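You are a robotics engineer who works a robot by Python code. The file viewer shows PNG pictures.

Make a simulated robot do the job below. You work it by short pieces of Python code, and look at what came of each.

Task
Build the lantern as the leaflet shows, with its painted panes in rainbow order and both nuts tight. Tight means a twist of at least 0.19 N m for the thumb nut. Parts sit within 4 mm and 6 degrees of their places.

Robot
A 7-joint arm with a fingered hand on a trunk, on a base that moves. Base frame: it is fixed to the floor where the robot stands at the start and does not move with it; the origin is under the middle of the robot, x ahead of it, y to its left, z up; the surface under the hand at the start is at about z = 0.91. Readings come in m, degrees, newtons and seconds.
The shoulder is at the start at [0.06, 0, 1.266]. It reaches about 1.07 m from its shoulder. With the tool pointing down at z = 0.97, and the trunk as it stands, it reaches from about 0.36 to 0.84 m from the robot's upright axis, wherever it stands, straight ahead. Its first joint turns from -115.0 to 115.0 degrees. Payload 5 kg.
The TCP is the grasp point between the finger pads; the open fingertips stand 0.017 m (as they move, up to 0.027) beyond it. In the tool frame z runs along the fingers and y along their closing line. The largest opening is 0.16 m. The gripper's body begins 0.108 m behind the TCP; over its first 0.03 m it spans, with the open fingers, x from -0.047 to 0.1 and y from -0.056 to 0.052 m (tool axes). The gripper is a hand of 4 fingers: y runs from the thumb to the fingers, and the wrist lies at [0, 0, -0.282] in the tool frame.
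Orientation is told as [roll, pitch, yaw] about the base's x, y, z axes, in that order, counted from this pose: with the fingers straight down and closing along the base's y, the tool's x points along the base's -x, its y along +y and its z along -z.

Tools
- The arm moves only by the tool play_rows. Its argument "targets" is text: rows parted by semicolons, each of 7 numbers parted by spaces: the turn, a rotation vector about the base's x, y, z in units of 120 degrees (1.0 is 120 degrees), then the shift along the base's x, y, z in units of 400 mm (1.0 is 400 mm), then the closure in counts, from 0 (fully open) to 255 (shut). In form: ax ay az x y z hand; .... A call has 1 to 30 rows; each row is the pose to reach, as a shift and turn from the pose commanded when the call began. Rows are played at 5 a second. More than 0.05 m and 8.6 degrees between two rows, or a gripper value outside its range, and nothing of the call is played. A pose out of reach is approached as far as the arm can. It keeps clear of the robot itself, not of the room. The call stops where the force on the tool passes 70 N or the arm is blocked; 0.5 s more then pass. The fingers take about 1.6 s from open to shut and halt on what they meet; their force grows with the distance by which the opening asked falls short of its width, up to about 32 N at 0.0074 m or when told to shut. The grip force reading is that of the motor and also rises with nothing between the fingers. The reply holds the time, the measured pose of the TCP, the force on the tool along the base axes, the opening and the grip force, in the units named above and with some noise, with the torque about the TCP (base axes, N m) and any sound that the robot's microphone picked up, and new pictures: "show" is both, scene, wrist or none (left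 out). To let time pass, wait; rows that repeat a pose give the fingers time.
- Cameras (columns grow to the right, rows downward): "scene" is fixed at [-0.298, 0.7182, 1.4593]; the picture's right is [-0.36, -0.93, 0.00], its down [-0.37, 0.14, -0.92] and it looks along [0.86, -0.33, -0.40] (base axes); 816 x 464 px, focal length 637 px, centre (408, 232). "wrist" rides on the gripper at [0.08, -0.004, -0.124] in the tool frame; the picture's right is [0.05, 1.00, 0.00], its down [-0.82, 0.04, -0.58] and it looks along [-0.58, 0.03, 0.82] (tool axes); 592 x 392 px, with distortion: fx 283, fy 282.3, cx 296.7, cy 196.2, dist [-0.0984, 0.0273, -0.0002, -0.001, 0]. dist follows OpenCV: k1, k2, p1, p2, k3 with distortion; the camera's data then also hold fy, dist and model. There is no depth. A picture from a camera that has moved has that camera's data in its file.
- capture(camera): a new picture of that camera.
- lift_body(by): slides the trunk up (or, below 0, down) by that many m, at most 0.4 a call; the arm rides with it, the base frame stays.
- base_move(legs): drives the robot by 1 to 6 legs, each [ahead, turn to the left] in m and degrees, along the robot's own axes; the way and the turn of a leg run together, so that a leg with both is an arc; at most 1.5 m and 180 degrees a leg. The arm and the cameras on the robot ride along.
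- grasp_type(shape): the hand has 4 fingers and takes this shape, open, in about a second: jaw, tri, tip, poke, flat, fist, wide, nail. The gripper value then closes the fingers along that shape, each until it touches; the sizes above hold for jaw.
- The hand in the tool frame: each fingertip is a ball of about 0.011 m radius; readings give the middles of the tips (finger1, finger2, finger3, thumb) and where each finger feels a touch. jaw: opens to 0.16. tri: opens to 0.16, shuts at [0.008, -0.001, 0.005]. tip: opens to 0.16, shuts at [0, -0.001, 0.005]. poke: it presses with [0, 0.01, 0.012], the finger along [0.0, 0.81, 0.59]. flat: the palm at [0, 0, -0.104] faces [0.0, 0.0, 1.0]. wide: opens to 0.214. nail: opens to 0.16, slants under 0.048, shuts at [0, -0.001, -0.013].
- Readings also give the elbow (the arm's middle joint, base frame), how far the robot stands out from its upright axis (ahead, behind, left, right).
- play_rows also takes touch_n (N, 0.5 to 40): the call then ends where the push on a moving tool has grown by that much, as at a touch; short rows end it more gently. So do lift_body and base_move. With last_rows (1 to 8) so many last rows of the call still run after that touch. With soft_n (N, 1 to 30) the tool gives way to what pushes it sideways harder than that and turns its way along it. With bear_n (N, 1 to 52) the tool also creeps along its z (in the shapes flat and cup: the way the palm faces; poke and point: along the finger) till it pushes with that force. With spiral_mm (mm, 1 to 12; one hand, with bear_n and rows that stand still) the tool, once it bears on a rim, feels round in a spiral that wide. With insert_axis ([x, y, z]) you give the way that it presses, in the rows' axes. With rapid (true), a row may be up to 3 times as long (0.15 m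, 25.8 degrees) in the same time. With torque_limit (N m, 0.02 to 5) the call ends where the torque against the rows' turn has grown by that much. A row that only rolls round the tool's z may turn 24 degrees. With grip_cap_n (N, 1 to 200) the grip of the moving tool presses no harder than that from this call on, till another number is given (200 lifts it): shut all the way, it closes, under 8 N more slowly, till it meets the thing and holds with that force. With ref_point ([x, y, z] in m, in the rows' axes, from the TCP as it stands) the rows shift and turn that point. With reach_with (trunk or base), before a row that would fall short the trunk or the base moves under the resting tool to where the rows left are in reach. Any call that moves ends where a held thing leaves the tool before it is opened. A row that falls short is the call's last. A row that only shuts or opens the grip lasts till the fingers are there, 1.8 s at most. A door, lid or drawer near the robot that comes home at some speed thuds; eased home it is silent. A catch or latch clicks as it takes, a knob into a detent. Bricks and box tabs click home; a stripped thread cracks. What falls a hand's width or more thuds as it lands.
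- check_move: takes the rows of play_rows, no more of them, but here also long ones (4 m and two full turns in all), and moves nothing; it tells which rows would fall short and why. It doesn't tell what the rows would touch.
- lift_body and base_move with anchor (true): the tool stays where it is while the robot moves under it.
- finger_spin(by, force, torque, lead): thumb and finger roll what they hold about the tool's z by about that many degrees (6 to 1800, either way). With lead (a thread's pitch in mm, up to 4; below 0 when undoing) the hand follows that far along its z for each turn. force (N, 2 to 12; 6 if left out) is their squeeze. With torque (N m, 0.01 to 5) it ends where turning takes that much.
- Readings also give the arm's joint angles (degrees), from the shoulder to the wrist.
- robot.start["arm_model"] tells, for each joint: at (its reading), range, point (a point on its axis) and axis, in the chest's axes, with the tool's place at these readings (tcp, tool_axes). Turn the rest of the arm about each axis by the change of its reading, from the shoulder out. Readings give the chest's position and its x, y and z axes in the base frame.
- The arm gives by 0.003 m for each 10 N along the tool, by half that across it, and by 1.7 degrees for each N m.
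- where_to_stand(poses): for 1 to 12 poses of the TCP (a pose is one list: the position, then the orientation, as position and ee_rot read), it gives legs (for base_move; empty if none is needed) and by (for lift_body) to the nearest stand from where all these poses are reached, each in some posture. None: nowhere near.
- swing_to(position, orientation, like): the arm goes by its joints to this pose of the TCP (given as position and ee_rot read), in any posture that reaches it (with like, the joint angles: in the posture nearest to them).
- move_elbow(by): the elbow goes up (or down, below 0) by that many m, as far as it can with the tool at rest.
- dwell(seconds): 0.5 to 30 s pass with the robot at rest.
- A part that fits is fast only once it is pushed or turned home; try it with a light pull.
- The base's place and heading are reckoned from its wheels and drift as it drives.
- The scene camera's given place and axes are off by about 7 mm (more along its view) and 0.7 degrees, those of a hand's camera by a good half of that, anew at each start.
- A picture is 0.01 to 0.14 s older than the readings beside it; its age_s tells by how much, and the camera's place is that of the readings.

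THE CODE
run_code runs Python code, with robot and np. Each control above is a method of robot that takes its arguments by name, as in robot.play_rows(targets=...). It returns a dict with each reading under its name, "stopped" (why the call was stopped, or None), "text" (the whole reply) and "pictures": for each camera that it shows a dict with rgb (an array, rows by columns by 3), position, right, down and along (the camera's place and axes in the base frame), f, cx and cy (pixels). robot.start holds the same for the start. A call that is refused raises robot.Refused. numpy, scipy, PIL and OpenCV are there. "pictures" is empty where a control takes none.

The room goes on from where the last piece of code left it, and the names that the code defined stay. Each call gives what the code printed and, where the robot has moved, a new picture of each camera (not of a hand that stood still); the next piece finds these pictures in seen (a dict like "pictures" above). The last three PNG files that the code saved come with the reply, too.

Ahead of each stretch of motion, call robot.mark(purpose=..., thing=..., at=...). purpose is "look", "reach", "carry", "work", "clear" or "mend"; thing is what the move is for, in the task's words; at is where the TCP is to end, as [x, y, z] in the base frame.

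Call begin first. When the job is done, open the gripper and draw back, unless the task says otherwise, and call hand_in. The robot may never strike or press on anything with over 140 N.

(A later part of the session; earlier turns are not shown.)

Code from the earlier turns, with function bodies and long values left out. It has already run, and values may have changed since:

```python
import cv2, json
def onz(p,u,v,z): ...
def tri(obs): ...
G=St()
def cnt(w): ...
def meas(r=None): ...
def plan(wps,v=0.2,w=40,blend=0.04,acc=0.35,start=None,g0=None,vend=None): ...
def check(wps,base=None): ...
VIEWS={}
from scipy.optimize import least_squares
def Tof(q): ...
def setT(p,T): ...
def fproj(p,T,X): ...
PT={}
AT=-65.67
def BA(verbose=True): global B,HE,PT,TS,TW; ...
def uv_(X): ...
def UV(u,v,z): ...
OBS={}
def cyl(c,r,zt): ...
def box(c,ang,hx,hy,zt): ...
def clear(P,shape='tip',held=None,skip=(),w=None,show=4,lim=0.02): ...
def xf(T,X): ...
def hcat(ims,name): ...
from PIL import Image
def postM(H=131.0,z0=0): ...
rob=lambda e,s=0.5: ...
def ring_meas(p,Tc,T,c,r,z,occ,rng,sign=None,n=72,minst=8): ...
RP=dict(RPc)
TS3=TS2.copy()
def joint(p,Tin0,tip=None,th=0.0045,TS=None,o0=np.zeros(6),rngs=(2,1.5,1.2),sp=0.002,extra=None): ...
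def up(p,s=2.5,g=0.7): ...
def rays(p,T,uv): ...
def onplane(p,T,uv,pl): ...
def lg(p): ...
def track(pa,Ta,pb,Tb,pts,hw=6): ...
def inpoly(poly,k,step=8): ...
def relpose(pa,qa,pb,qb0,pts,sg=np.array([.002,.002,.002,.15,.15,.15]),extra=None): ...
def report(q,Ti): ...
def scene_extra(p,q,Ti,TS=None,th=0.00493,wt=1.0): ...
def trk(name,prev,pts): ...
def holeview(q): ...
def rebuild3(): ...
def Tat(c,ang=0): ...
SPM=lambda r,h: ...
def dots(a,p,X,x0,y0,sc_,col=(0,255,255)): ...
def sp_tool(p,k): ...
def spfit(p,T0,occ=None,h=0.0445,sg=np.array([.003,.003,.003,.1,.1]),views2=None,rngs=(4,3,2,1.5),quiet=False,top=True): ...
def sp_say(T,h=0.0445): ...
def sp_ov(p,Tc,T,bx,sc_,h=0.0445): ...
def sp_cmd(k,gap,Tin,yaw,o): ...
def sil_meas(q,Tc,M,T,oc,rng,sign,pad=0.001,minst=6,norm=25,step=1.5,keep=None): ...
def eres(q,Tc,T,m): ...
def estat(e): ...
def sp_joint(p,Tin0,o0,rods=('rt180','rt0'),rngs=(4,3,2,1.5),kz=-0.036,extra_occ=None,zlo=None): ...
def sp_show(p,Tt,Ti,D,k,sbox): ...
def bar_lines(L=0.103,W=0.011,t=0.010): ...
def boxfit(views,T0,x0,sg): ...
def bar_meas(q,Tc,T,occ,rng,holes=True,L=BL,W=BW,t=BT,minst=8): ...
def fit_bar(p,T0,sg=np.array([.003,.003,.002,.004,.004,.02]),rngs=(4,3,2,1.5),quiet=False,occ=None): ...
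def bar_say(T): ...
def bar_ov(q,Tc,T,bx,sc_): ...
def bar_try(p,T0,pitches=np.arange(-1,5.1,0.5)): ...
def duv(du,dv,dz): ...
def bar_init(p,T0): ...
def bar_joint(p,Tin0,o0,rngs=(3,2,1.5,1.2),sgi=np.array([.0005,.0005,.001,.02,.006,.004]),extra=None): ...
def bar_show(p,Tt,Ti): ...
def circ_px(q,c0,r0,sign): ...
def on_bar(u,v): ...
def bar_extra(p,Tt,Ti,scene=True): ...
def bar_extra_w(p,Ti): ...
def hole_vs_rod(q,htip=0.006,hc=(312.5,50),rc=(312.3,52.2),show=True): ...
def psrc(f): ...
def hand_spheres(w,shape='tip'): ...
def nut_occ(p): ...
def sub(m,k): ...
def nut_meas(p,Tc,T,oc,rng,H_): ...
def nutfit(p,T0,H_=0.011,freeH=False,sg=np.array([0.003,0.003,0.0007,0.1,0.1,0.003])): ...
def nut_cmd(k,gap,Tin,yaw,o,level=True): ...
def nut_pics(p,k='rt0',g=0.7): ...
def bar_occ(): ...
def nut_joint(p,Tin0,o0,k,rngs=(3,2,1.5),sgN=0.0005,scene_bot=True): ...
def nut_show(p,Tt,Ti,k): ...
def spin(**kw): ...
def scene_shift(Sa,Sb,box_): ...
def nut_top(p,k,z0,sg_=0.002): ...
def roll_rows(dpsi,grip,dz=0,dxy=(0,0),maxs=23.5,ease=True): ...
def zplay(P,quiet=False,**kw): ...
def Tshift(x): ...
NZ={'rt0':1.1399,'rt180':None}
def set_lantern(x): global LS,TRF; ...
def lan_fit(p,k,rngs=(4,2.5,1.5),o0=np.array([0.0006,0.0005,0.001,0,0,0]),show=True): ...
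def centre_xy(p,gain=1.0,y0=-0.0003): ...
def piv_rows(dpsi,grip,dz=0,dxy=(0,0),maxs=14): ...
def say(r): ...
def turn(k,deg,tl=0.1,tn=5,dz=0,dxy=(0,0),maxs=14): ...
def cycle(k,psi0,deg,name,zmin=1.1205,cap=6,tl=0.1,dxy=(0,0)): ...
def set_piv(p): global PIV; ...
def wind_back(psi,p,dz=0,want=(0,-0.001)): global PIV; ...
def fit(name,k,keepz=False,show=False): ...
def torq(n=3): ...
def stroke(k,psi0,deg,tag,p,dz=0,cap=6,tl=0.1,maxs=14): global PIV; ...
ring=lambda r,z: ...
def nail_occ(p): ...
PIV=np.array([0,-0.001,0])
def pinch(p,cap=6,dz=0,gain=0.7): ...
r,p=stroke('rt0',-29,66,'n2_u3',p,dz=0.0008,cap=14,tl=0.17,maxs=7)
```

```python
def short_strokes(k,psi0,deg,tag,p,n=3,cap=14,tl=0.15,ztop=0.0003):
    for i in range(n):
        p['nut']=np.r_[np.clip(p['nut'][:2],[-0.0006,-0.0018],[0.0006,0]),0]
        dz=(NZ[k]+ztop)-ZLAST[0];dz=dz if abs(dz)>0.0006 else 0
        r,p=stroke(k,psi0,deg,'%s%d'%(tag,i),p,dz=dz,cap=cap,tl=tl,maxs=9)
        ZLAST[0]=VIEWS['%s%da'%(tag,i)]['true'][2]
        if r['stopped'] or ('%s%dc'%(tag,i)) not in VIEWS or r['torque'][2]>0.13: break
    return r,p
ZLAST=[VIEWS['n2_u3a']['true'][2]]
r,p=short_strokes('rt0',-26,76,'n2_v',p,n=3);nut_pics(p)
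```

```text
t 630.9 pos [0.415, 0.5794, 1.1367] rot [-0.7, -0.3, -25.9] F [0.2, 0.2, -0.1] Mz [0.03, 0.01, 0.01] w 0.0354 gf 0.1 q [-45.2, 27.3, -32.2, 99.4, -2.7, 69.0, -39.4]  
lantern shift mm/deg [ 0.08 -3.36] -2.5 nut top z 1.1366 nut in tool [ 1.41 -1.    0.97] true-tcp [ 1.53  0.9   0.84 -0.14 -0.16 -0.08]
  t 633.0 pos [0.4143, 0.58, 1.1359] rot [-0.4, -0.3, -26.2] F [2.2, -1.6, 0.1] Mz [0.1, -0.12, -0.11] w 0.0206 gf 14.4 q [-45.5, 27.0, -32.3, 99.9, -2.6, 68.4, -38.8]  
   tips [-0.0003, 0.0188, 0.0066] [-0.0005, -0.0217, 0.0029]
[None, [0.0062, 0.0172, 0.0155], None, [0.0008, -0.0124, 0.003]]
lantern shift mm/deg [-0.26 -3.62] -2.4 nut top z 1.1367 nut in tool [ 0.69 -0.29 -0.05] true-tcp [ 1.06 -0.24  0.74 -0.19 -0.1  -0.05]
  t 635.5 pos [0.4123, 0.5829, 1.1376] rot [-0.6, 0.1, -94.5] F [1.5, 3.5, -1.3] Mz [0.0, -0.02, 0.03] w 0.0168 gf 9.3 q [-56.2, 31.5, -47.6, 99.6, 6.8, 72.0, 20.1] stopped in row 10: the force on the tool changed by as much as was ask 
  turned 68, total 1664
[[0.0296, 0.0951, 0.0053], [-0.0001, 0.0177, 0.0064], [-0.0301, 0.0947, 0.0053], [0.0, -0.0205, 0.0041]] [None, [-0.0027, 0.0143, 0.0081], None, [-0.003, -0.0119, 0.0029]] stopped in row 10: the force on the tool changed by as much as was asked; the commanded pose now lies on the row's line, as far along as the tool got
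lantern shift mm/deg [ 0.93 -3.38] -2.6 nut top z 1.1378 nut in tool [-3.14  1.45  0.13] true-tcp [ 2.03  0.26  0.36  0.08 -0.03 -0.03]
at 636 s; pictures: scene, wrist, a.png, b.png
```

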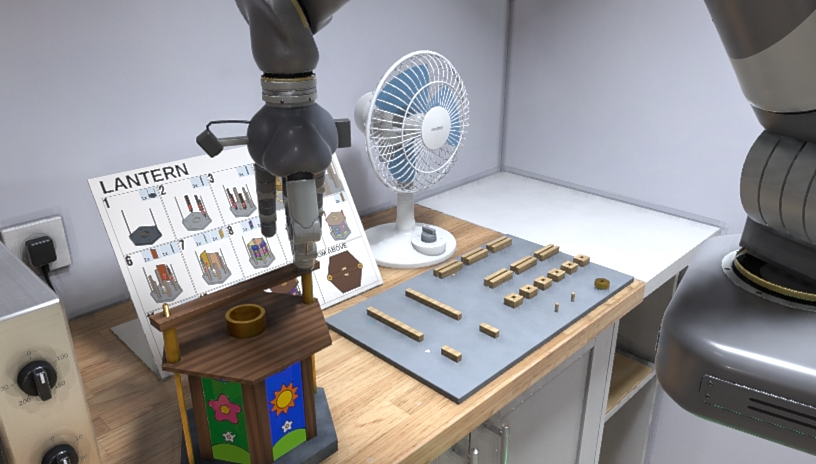

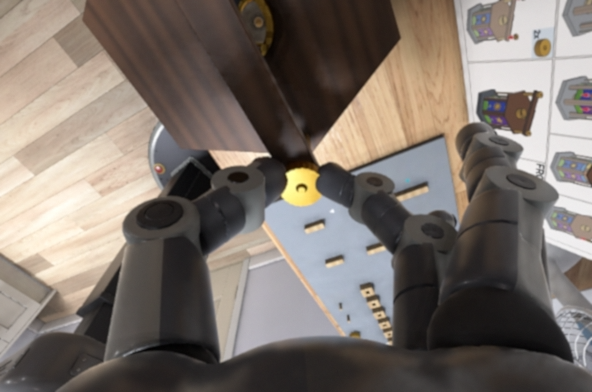

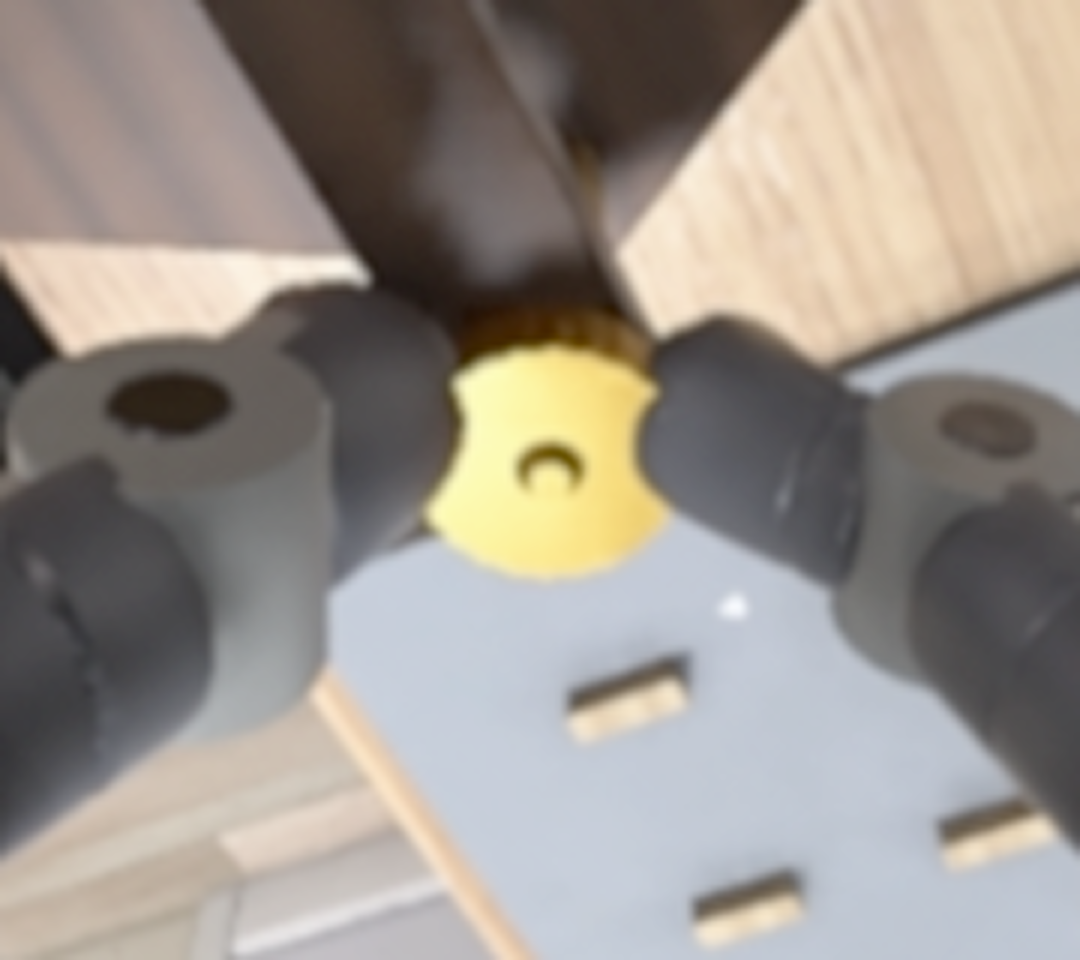

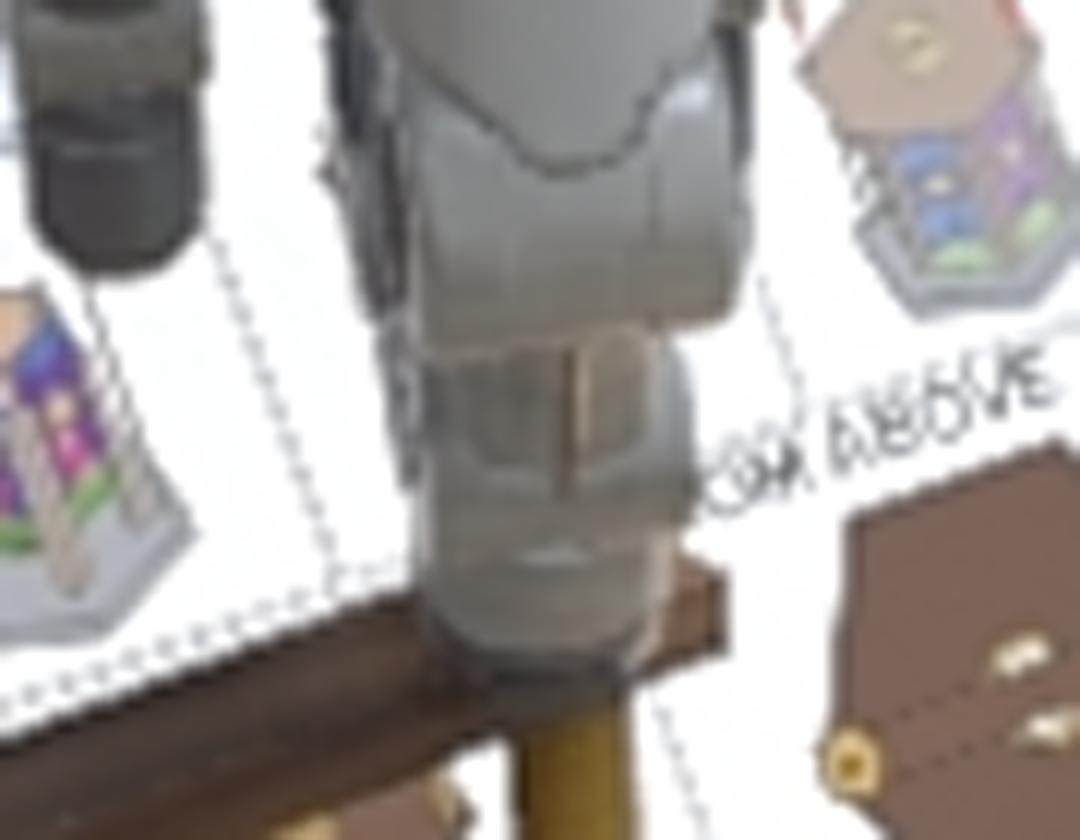

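```python
OPN=cnt(0.036)
p=VIEWS['n2_v0c'];p['nut']=np.array([-0.0026,0.0012,0])
r=wind_back(-33,p,dz=-0.0018,want=(0,-0.001))
p=fit('n2_w0a','rt0',show=True);nut_pics(p)
```

```text
t 638.7 pos [0.4139, 0.5781, 1.1364] rot [-0.8, 0.0, -32.0] F [-0.5, 0.5, -0.1] Mz [-0.01, 0.01, -0.03] w 0.0368 gf 0.0 q [-45.6, 27.2, -32.7, 99.7, -2.3, 68.9, -33.5]  
lantern shift mm/deg [ 0.85 -3.41] -2.62 nut top z 1.1363 nut in tool [0.74 0.62 0.42] true-tcp [ 1.82  0.86  0.3  -0.05 -0.2  -0.14]
   {'e0': (6, -1.14, 1.14), 'e1': (46, 0.01, 0.17), 'e5': (58, -0.37, 0.37), 'ro': (15, -0.31, 0.31), 'ri': (17, -0.59, 0.59), 'st0': (10, -0.71, 0.71), 'st2': (3, 0.08, 0.08), 'st3': (32, -0.86, 0.86), 'sb3': (34, -0.43, 0.43), 'st4': (33, -0.06, 0.22), 'sb4': (33, -0.05, 0.2), 'st5': (13, -0.6, 0.72), 'sro': (72, -0.02, 0.13), 'n': (50, -0.11, 0.31), 'sn': (60, 0.11, 0.19)}
at 639 s; pictures: scene, wrist, c.png, a.png, b.png
```

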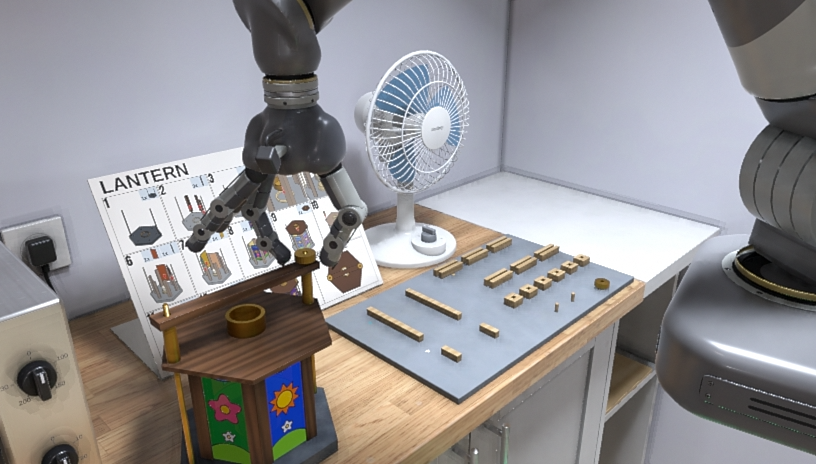

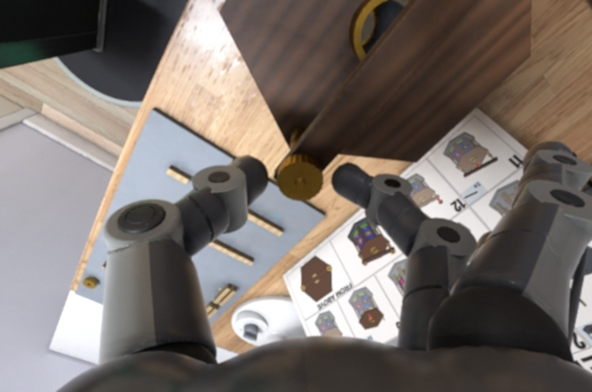

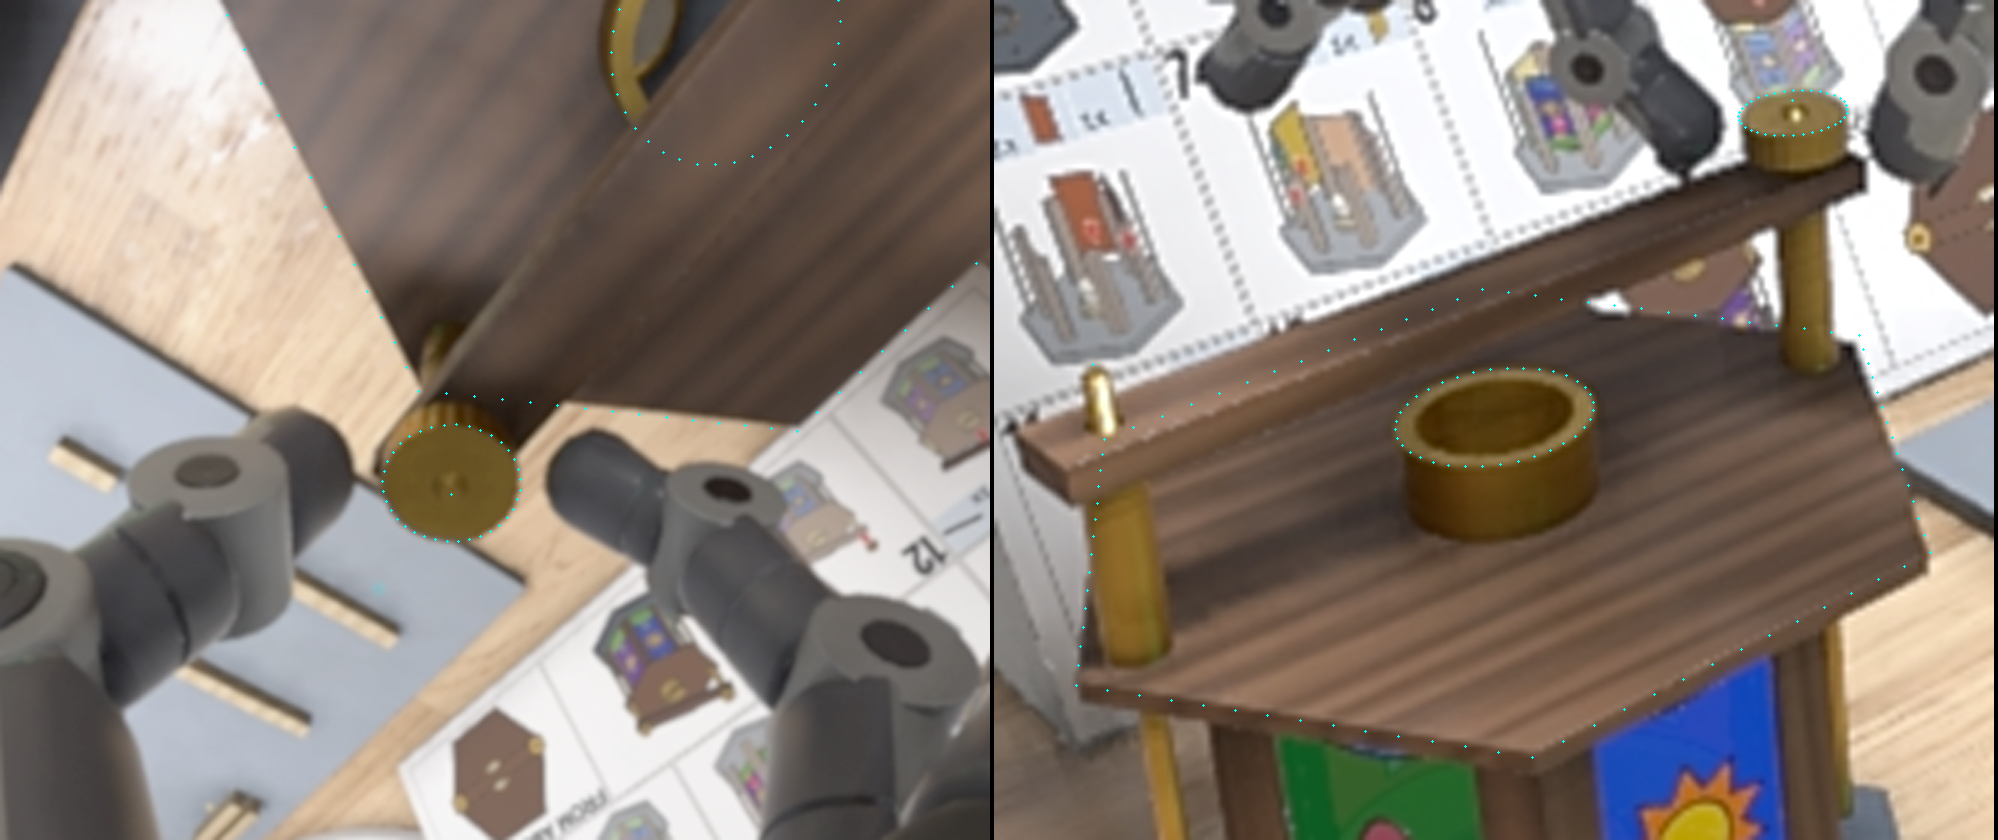

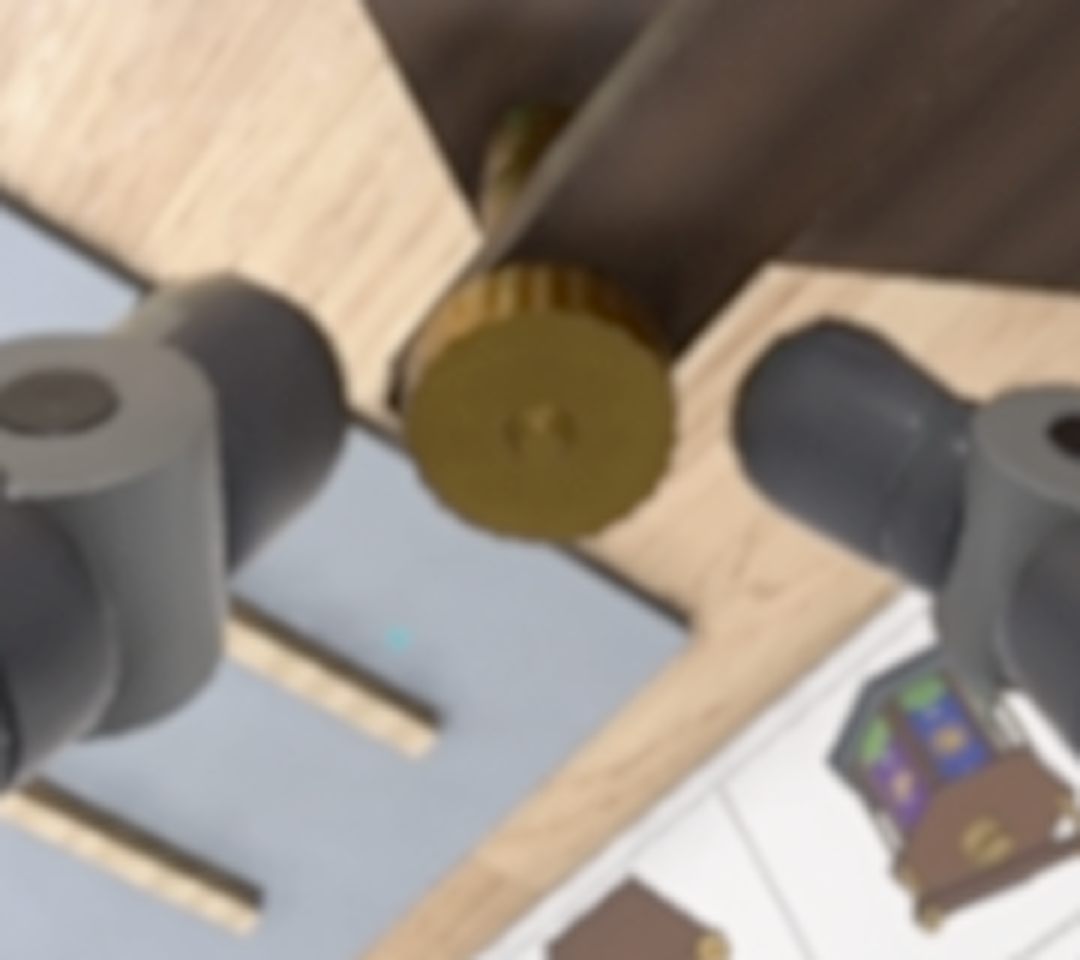

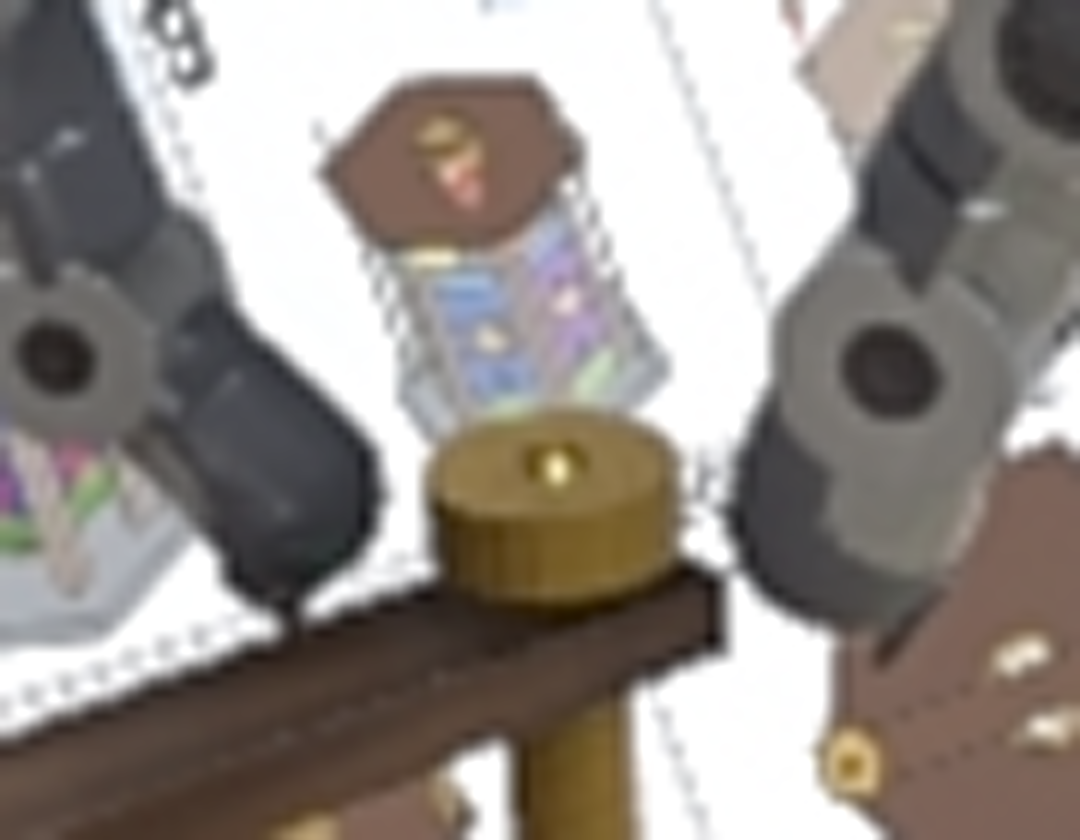

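```python
ks=['n2_r9','n2_r14','n2_t1a','n2_u1a','n2_u2a','n2_u3a','n2_v0a','n2_w0a']
Sa=VIEWS[ks[0]]['S']
for k in ks[1:]:
    Sb=VIEWS[k]['S']
    print(k,[(nm,scene_shift(Sa,Sb,bx_)[0].tolist()) for nm,bx_ in(('barL',(146,312,180,336)),('roofL',(158,352,190,378)),('chim',(222,302,270,340)),('roofR',(300,290,335,350)),('flower',(205,390,245,445)),('sun',(268,380,302,435)),('baseR',(310,410,342,456)))])
A=VIEWS['n2_r9']['S']['rgb'][240:420,140:345].astype(np.uint8);B_=VIEWS['n2_w0a']['S']['rgb'][240:420,140:345].astype(np.uint8)
hcat([cv2.resize((255*(a/255.)**0.7).astype(np.uint8),None,fx=4.5,fy=4.5,interpolation=cv2.INTER_CUBIC) for a in(A,B_)],'a.png')
M_=np.dstack([A.mean(2),B_.mean(2),B_.mean(2)]);M_=(255*(M_/255.)**0.6).astype(np.uint8);Image.fromarray(cv2.resize(M_,None,fx=6,fy=6,interpolation=cv2.INTER_CUBIC)).save('b.png')
```

```text
n2_r14 [('barL', [0.09000000357627869, -0.09000000357627869]), ('roofL', [-0.05999999865889549, -0.009999999776482582]), ('chim', [0.019999999552965164, -0.029999999329447746]), ('roofR', [0.029999999329447746, 0.05999999865889549]), ('flower', [0.009999999776482582, -0.009999999776482582]), ('sun', [0.0, 0.019999999552965164]), ('baseR', [-0.019999999552965164, -0.05000000074505806])]
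n2_t1a [('barL', [0.07999999821186066, -0.10999999940395355]), ('roofL', [-0.10000000149011612, -0.019999999552965164]), ('chim', [0.009999999776482582, -0.009999999776482582]), ('roofR', [0.029999999329447746, 0.05000000074505806]), ('flower', [0.019999999552965164, -0.009999999776482582]), ('sun', [0.029999999329447746, 0.019999999552965164]), ('baseR', [-0.05999999865889549, -0.009999999776482582])]
n2_u1a [('barL', [-0.10000000149011612, 0.30000001192092896]), ('roofL', [-0.009999999776482582, 0.0]), ('chim', [0.019999999552965164, -0.009999999776482582]), ('roofR', [0.03999999910593033, 0.03999999910593033]), ('flower', [0.029999999329447746, -0.009999999776482582]), ('sun', [0.019999999552965164, 0.009999999776482582]), ('baseR', [-0.009999999776482582, -0.009999999776482582])]
n2_u2a [('barL', [-0.25, 0.019999999552965164]), ('roofL', [-0.07999999821186066, -0.019999999552965164]), ('chim', [-0.009999999776482582, -0.0]), ('roofR', [0.03999999910593033, 0.05999999865889549]), ('flower', [0.009999999776482582, 0.0]), ('sun', [0.019999999552965164, 0.0]), ('baseR', [-0.029999999329447746, 0.009999999776482582])]
n2_u3a [('barL', [-0.12999999523162842, -0.27000001072883606]), ('roofL', [-0.2199999988079071, -0.2800000011920929]), ('chim', [-0.05000000074505806, -0.09000000357627869]), ('roofR', [-0.05000000074505806, 0.07999999821186066]), ('flower', [0.009999999776482582, -0.0]), ('sun', [-0.0, 0.009999999776482582]), ('baseR', [-0.029999999329447746, -0.019999999552965164])]
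n2_v0a [('barL', [-0.20999999344348907, -0.6200000047683716]), ('roofL', [-0.25999999046325684, -0.5899999737739563]), ('chim', [-0.15000000596046448, -0.25]), ('roofR', [-0.3199999928474426, 0.10000000149011612]), ('flower', [0.019999999552965164, -0.0]), ('sun', [0.019999999552965164, 0.019999999552965164]), ('baseR', [-0.009999999776482582, -0.019999999552965164])]
n2_w0a [('barL', [-0.25999999046325684, -1.440000057220459]), ('roofL', [-0.5600000023841858, -1.409999966621399]), ('chim', [-0.1899999976158142, -0.6499999761581421]), ('roofR', [-0.4699999988079071, 0.10999999940395355]), ('flower', [0.009999999776482582, 0.009999999776482582]), ('sun', [0.009999999776482582, 0.0]), ('baseR', [-0.0, -0.029999999329447746])]
at 639 s; pictures: a.png, b.png
```

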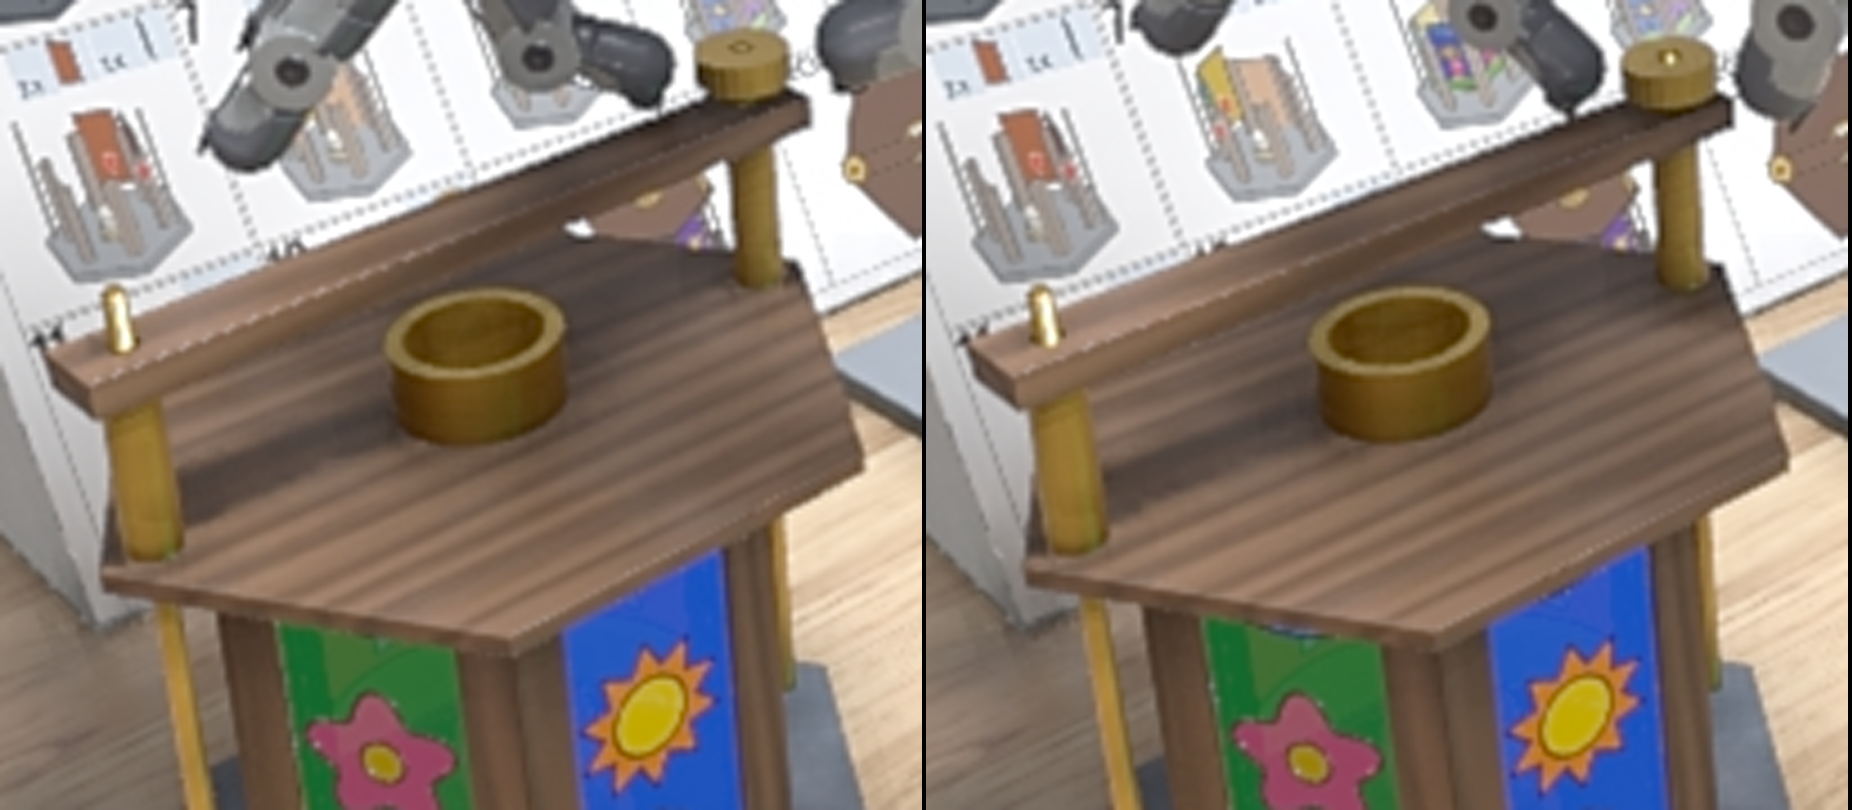

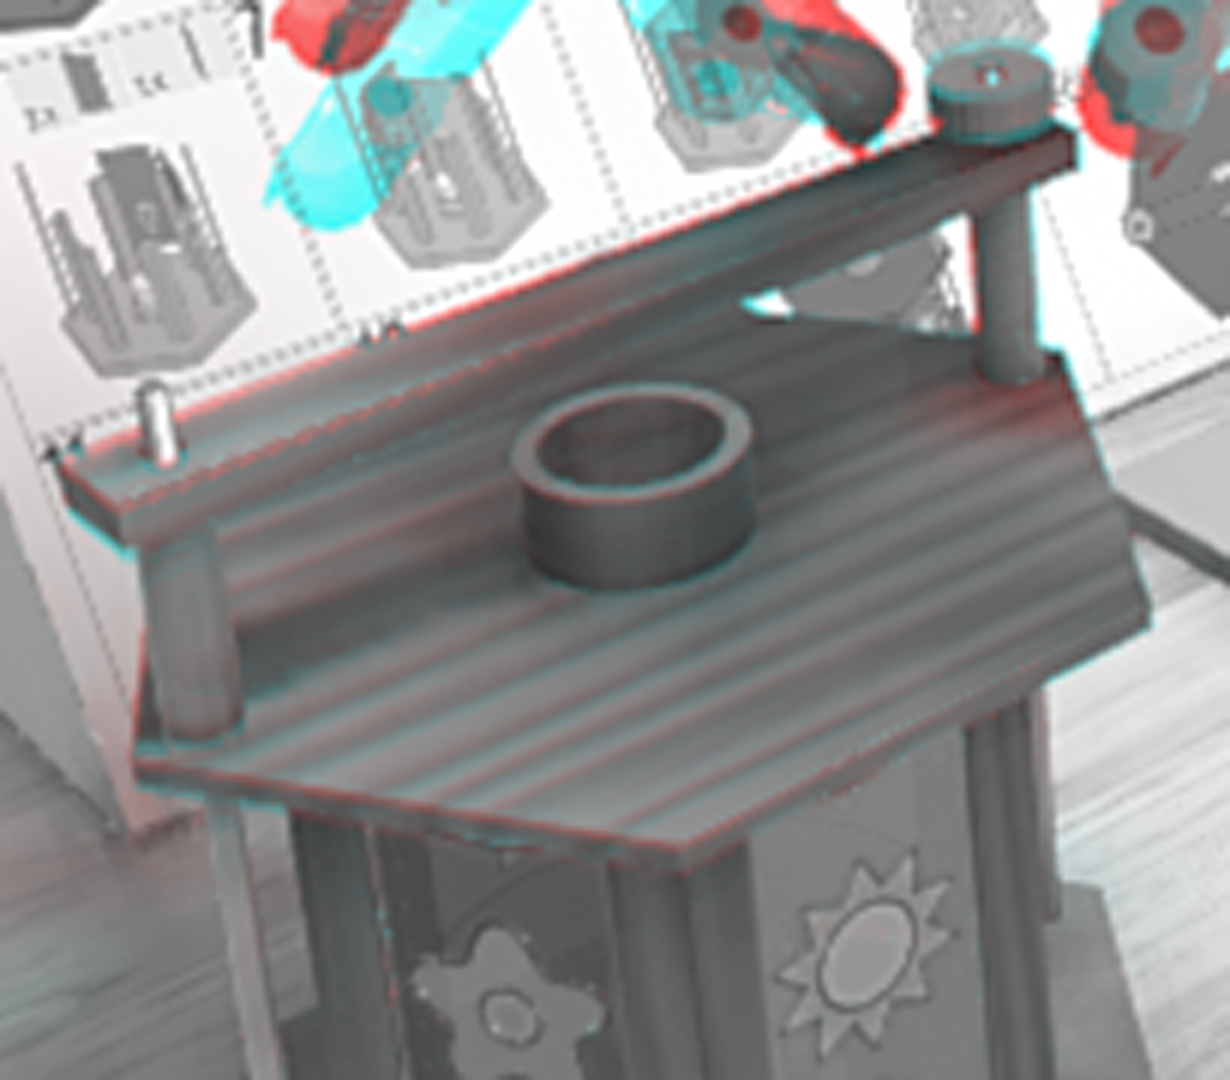

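```python
LSG=np.array([-0.00054,-0.00332,np.radians(-2.42)]);set_lantern(LSG)
def nut_top2(S,k,z0):
    c=PT[k][:2];z=z0
    for rng in(2,1.5,1.5):
        T=Tat(np.r_[c,z]);m=ring_meas(S,TS3,T,(0,0),0.013,0,None,rng,n=90,minst=10)
        d=(xf(T,m[0])-T[:3,3])[:,:2]@np.array([0.98,-0.18]);m=sub(m,np.abs(d)>0.008)
        z=least_squares(lambda x:rob(eres(S,TS3,Tat(np.r_[c,x[0]]),m))*m[3]/0.5,[z],x_scale=1e-3).x[0]
    return z
for k,a in(('n2_r2',360),('n2_r5',482),('n2_r9',662),('n2_r11',821),('n2_r14',1002),('n2_t1a',1172),('n2_t2a',1342),('n2_u1a',1374),('n2_u2a',1454),('n2_u3a',1530),('n2_v0a',1596),('n2_w0a',1664)):
    S=VIEWS[k]['S'];print(k,a,'%.2f'%(nut_top2(S,'rt0',1.1408-a/360*0.00092)*1e3),[(nm,[round(float(v),2) for v in scene_shift(VIEWS['n2_u1a']['S'],S,bx_)[0]]) for nm,bx_ in(('nut',(294,248,317,263)),('barR',(296,266,322,276)),('spR',(298,278,318,304)))])
print(RP,B)
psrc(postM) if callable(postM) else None
```

```text
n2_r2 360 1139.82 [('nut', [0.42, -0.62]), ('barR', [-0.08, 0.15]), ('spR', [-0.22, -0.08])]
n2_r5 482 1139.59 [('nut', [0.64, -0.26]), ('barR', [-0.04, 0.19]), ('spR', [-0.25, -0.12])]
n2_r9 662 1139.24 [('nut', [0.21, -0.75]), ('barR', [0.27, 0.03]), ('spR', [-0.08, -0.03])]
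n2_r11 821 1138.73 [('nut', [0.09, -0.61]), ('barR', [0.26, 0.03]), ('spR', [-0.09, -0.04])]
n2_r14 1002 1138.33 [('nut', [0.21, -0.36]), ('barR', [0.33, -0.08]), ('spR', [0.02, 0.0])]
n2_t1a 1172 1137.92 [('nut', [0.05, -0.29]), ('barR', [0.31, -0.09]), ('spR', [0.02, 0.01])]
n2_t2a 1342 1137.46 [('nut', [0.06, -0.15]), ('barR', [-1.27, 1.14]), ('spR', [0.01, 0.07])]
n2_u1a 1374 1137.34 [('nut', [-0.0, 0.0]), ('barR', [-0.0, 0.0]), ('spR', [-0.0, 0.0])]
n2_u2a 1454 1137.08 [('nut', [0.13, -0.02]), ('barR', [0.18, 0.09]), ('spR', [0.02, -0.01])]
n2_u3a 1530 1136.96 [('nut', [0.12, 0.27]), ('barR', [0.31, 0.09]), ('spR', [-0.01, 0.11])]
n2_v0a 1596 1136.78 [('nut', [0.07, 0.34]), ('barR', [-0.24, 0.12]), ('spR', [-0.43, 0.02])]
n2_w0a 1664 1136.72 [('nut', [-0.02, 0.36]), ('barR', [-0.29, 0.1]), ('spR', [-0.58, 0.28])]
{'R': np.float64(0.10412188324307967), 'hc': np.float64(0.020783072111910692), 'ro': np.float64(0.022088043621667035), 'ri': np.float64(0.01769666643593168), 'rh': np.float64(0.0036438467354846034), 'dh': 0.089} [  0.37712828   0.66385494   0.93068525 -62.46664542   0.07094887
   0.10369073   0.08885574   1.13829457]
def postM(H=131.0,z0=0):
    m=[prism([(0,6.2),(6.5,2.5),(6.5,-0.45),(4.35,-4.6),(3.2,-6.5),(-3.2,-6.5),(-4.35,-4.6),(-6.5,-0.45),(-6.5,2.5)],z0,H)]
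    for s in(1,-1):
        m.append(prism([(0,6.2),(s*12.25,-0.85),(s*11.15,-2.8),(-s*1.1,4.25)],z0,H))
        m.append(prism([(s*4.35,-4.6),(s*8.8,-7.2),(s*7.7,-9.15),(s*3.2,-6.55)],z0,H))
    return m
at 639 s; pictures: none, as the robot has not moved
```

```python
print(PT['rt180'],uv_(PT['rt180']),uv_(PT['rt0']))
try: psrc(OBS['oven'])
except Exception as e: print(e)
print([c.cell_contents for c in OBS['oven'].__closure__] if OBS['oven'].__closure__ else None)
OBS['bar']=box((PT['rt0'][:2]+PT['rt180'][:2])/2,-64.9,0.103,0.011,1.1245)
for psi in range(-40,-320,-20):
    print(psi,end=' ');clear([np.r_[PT['rt180'][:2],1.1245,0,0,psi,cnt(0.036)]],'nail',skip=('bar','rod180','spL','spR','rod0'),lim=0.03)
for k in('n2_s1','n2_r16','n2_r10'):
    pass
hcat([cv2.resize(VIEWS[k]['rgb'].astype(np.uint8),None,fx=1.6,fy=1.6,interpolation=cv2.INTER_CUBIC) for k in('n2_s1','n2_r16')],'a.png')
hcat([cv2.resize(VIEWS[k]['rgb'].astype(np.uint8),None,fx=1.6,fy=1.6,interpolation=cv2.INTER_CUBIC) for k in('s1_a','n2_r10')],'b.png')
```

```text
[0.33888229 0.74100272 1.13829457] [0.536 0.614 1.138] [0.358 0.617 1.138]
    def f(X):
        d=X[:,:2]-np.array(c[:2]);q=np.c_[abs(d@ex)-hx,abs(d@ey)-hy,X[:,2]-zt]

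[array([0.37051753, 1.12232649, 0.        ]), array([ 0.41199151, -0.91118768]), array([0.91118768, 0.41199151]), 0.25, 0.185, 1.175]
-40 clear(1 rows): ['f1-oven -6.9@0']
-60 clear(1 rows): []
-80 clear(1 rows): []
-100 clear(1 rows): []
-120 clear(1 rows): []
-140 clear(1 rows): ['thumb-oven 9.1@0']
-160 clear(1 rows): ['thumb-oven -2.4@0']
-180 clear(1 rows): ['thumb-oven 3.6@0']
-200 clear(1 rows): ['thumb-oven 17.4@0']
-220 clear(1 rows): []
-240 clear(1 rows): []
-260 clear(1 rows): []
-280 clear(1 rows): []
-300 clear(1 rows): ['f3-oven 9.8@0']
at 639 s; pictures: a.png, b.png
```

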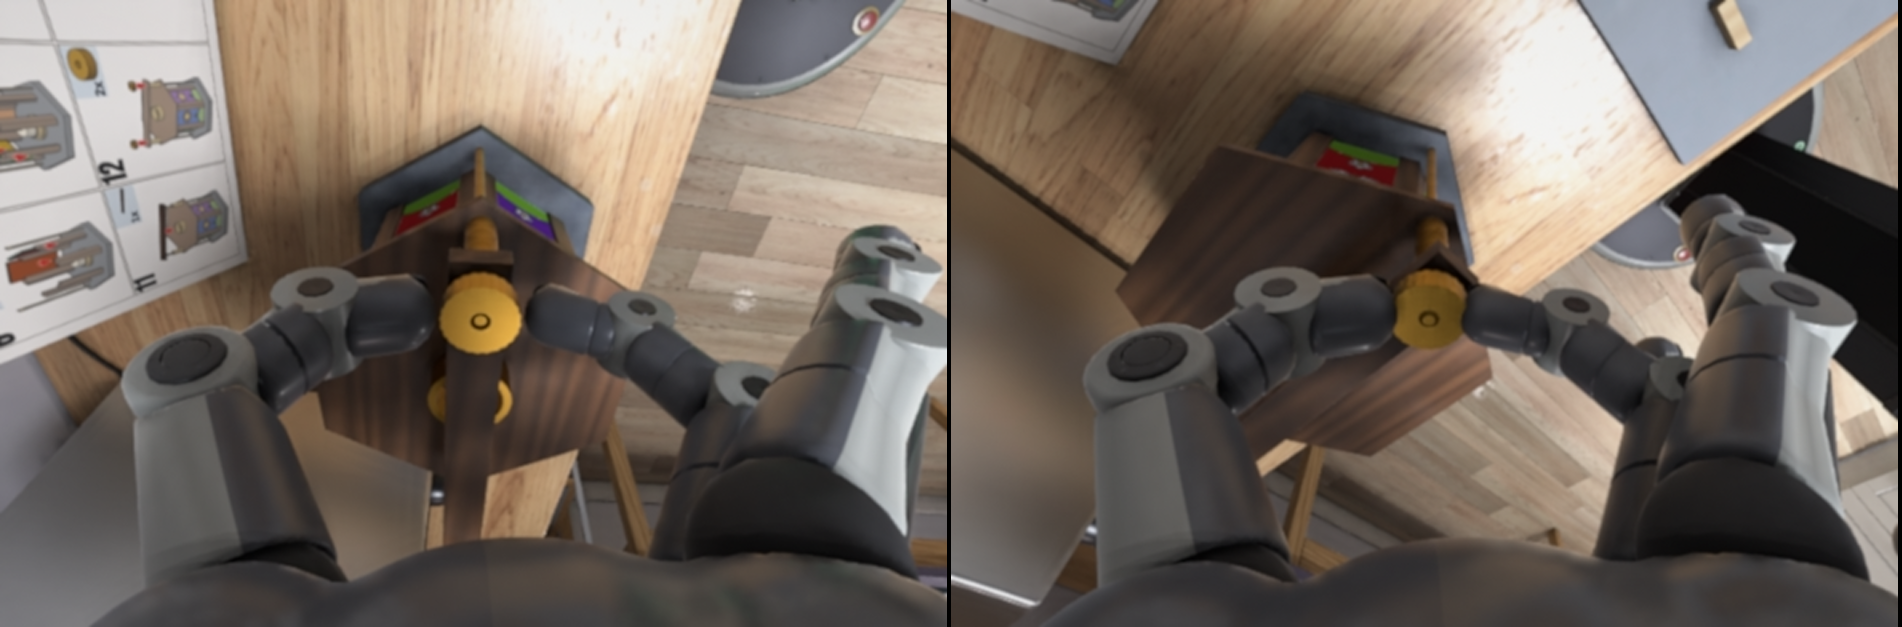

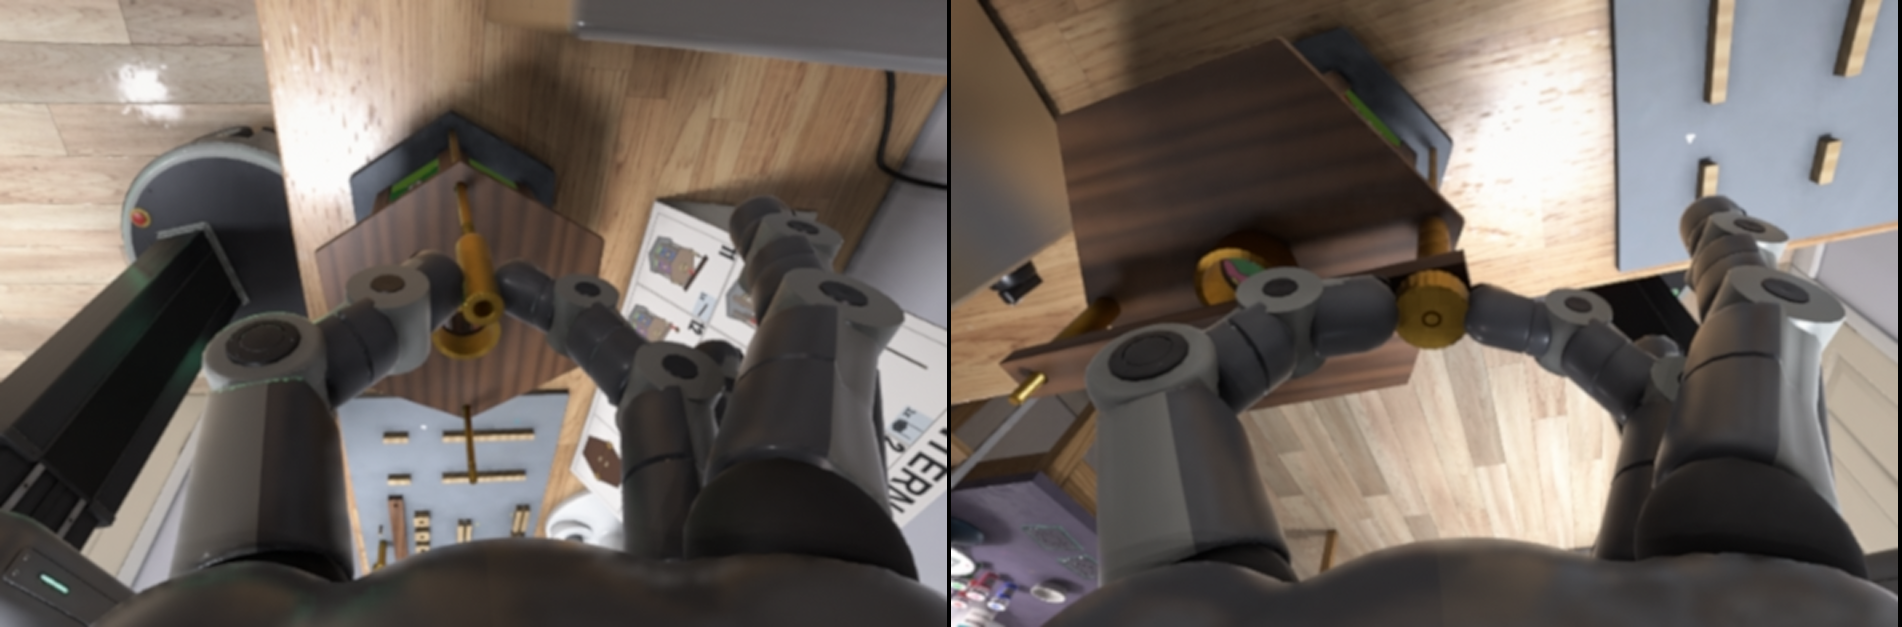

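```python
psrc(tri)
p1=VIEWS['s1_a'];p2=VIEWS['n2_r16'];S=VIEWS['n2_w0a']['S']
ims=[]
for im,(x,y) in((p1['rgb'],(361,23)),(p2['rgb'],(53,372)),(S['rgb'],(57,300))):
    a=im[y-18:y+18,x-18:x+18].astype(np.uint8);a=cv2.resize((255*(a/255.)**0.8).astype(np.uint8),None,fx=15,fy=15,interpolation=cv2.INTER_CUBIC);cv2.circle(a,(18*15+7,18*15+7),3,(255,0,0),-1);ims.append(a)
hcat(ims,'a.png')
V3=[(p1,Tof(p1['true'])@HE,(361,23.3)),(p2,Tof(p2['true'])@HE,(53,377)),(S,TS3,(57,300.5))]
s=least_squares(lambda X:np.concatenate([fproj(q,T,X)[0]-uv for q,T,uv in V3]),[0.3,0.85,1.17]);print(s.x,uv_(s.x),s.fun.round(1))
for uv in((361,23.3),(450,32),(590,47)): print(uv_(onz(setT(p1,Tof(p1['true'])@HE),*uv,s.x[2])))
```

```text
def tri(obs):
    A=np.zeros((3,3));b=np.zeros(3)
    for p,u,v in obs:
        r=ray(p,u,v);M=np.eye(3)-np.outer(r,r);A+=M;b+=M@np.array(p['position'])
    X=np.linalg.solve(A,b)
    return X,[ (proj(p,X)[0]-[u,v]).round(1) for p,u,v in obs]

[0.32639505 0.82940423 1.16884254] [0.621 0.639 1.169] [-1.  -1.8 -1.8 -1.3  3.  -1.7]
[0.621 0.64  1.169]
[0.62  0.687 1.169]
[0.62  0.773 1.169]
at 639 s; pictures: a.png
```

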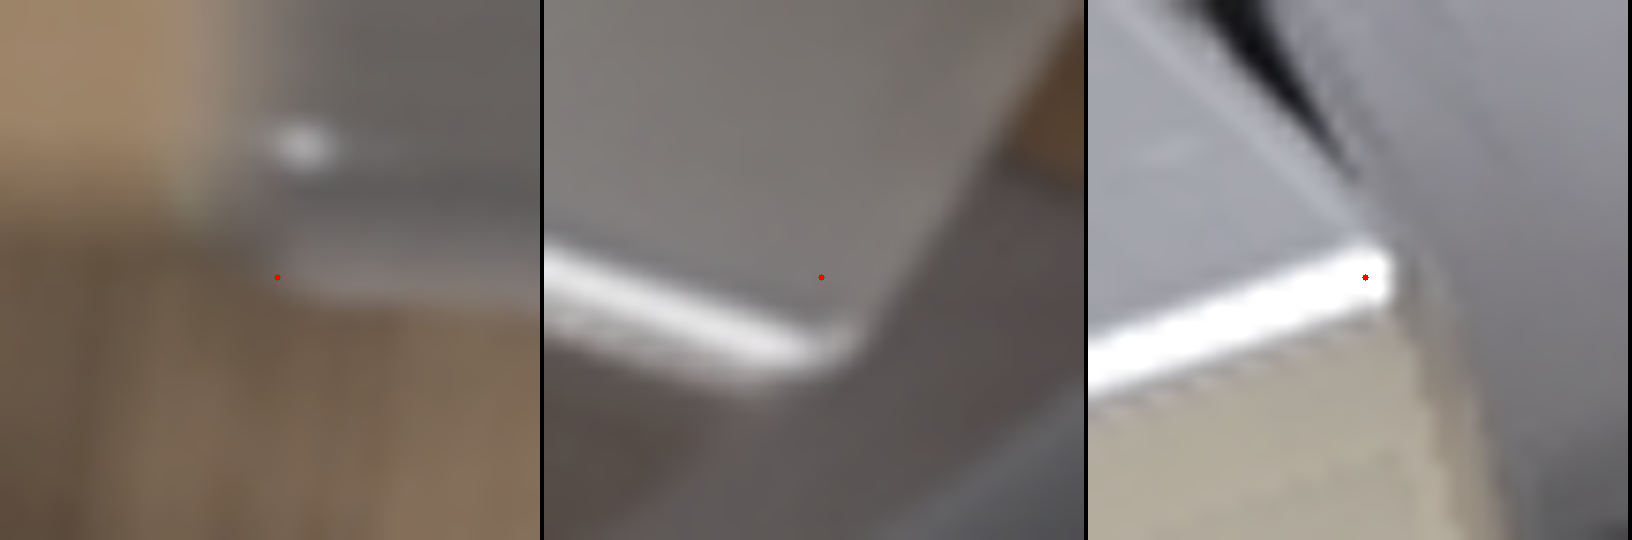

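```python
OBS['oven']=box(UV(0.62+0.25,0.635+0.185,0),AT,0.25,0.185,1.171);OBS['nutR']=cyl(PT['rt0'],0.013,1.140)
G.cmd[3:5]=meas()[3:5]
c0=G.cmd.copy();YN=-188
hov=np.r_[PT['n1'][:2]+[-0.0008,-0.0012],0.950,0,0,YN]
wps=[np.r_[c0[:2],1.185,0,0,c0[5]-3,0],np.r_[UV(0.10,0.545,1.15),0,0,-115,cnt(0.09)],np.r_[hov[:2],1.02,0,0,YN,cnt(0.036)],np.r_[hov,cnt(0.036)]]
P=plan(wps,v=0.22,w=41,blend=[0.025,0.15,0.05],g0=0);print(len(P))
clear(P,'nail',skip=('rod0','rod180'),lim=0.04,show=8);check(P[:30])
```

```text
24
clear(24 rows): ['f2-n1 22.8@23', 'thumb-n1 23.3@23', 'thumb-pin1 27.8@23', 'f1-counter 30.4@23', 'f3-counter 30.4@23', 'f2-counter 30.9@23', 'thumb-counter 31.4@23', 'thumb-blk2 33.2@23']
every row is in reach
fingertips at the last pose, as now bent (base frame): [[0.546, -0.099, 0.965], [0.529, -0.001, 0.944], [0.487, -0.091, 0.965], [0.537, 0.059, 0.946]]
at 639 s; pictures: scene, wrist
```

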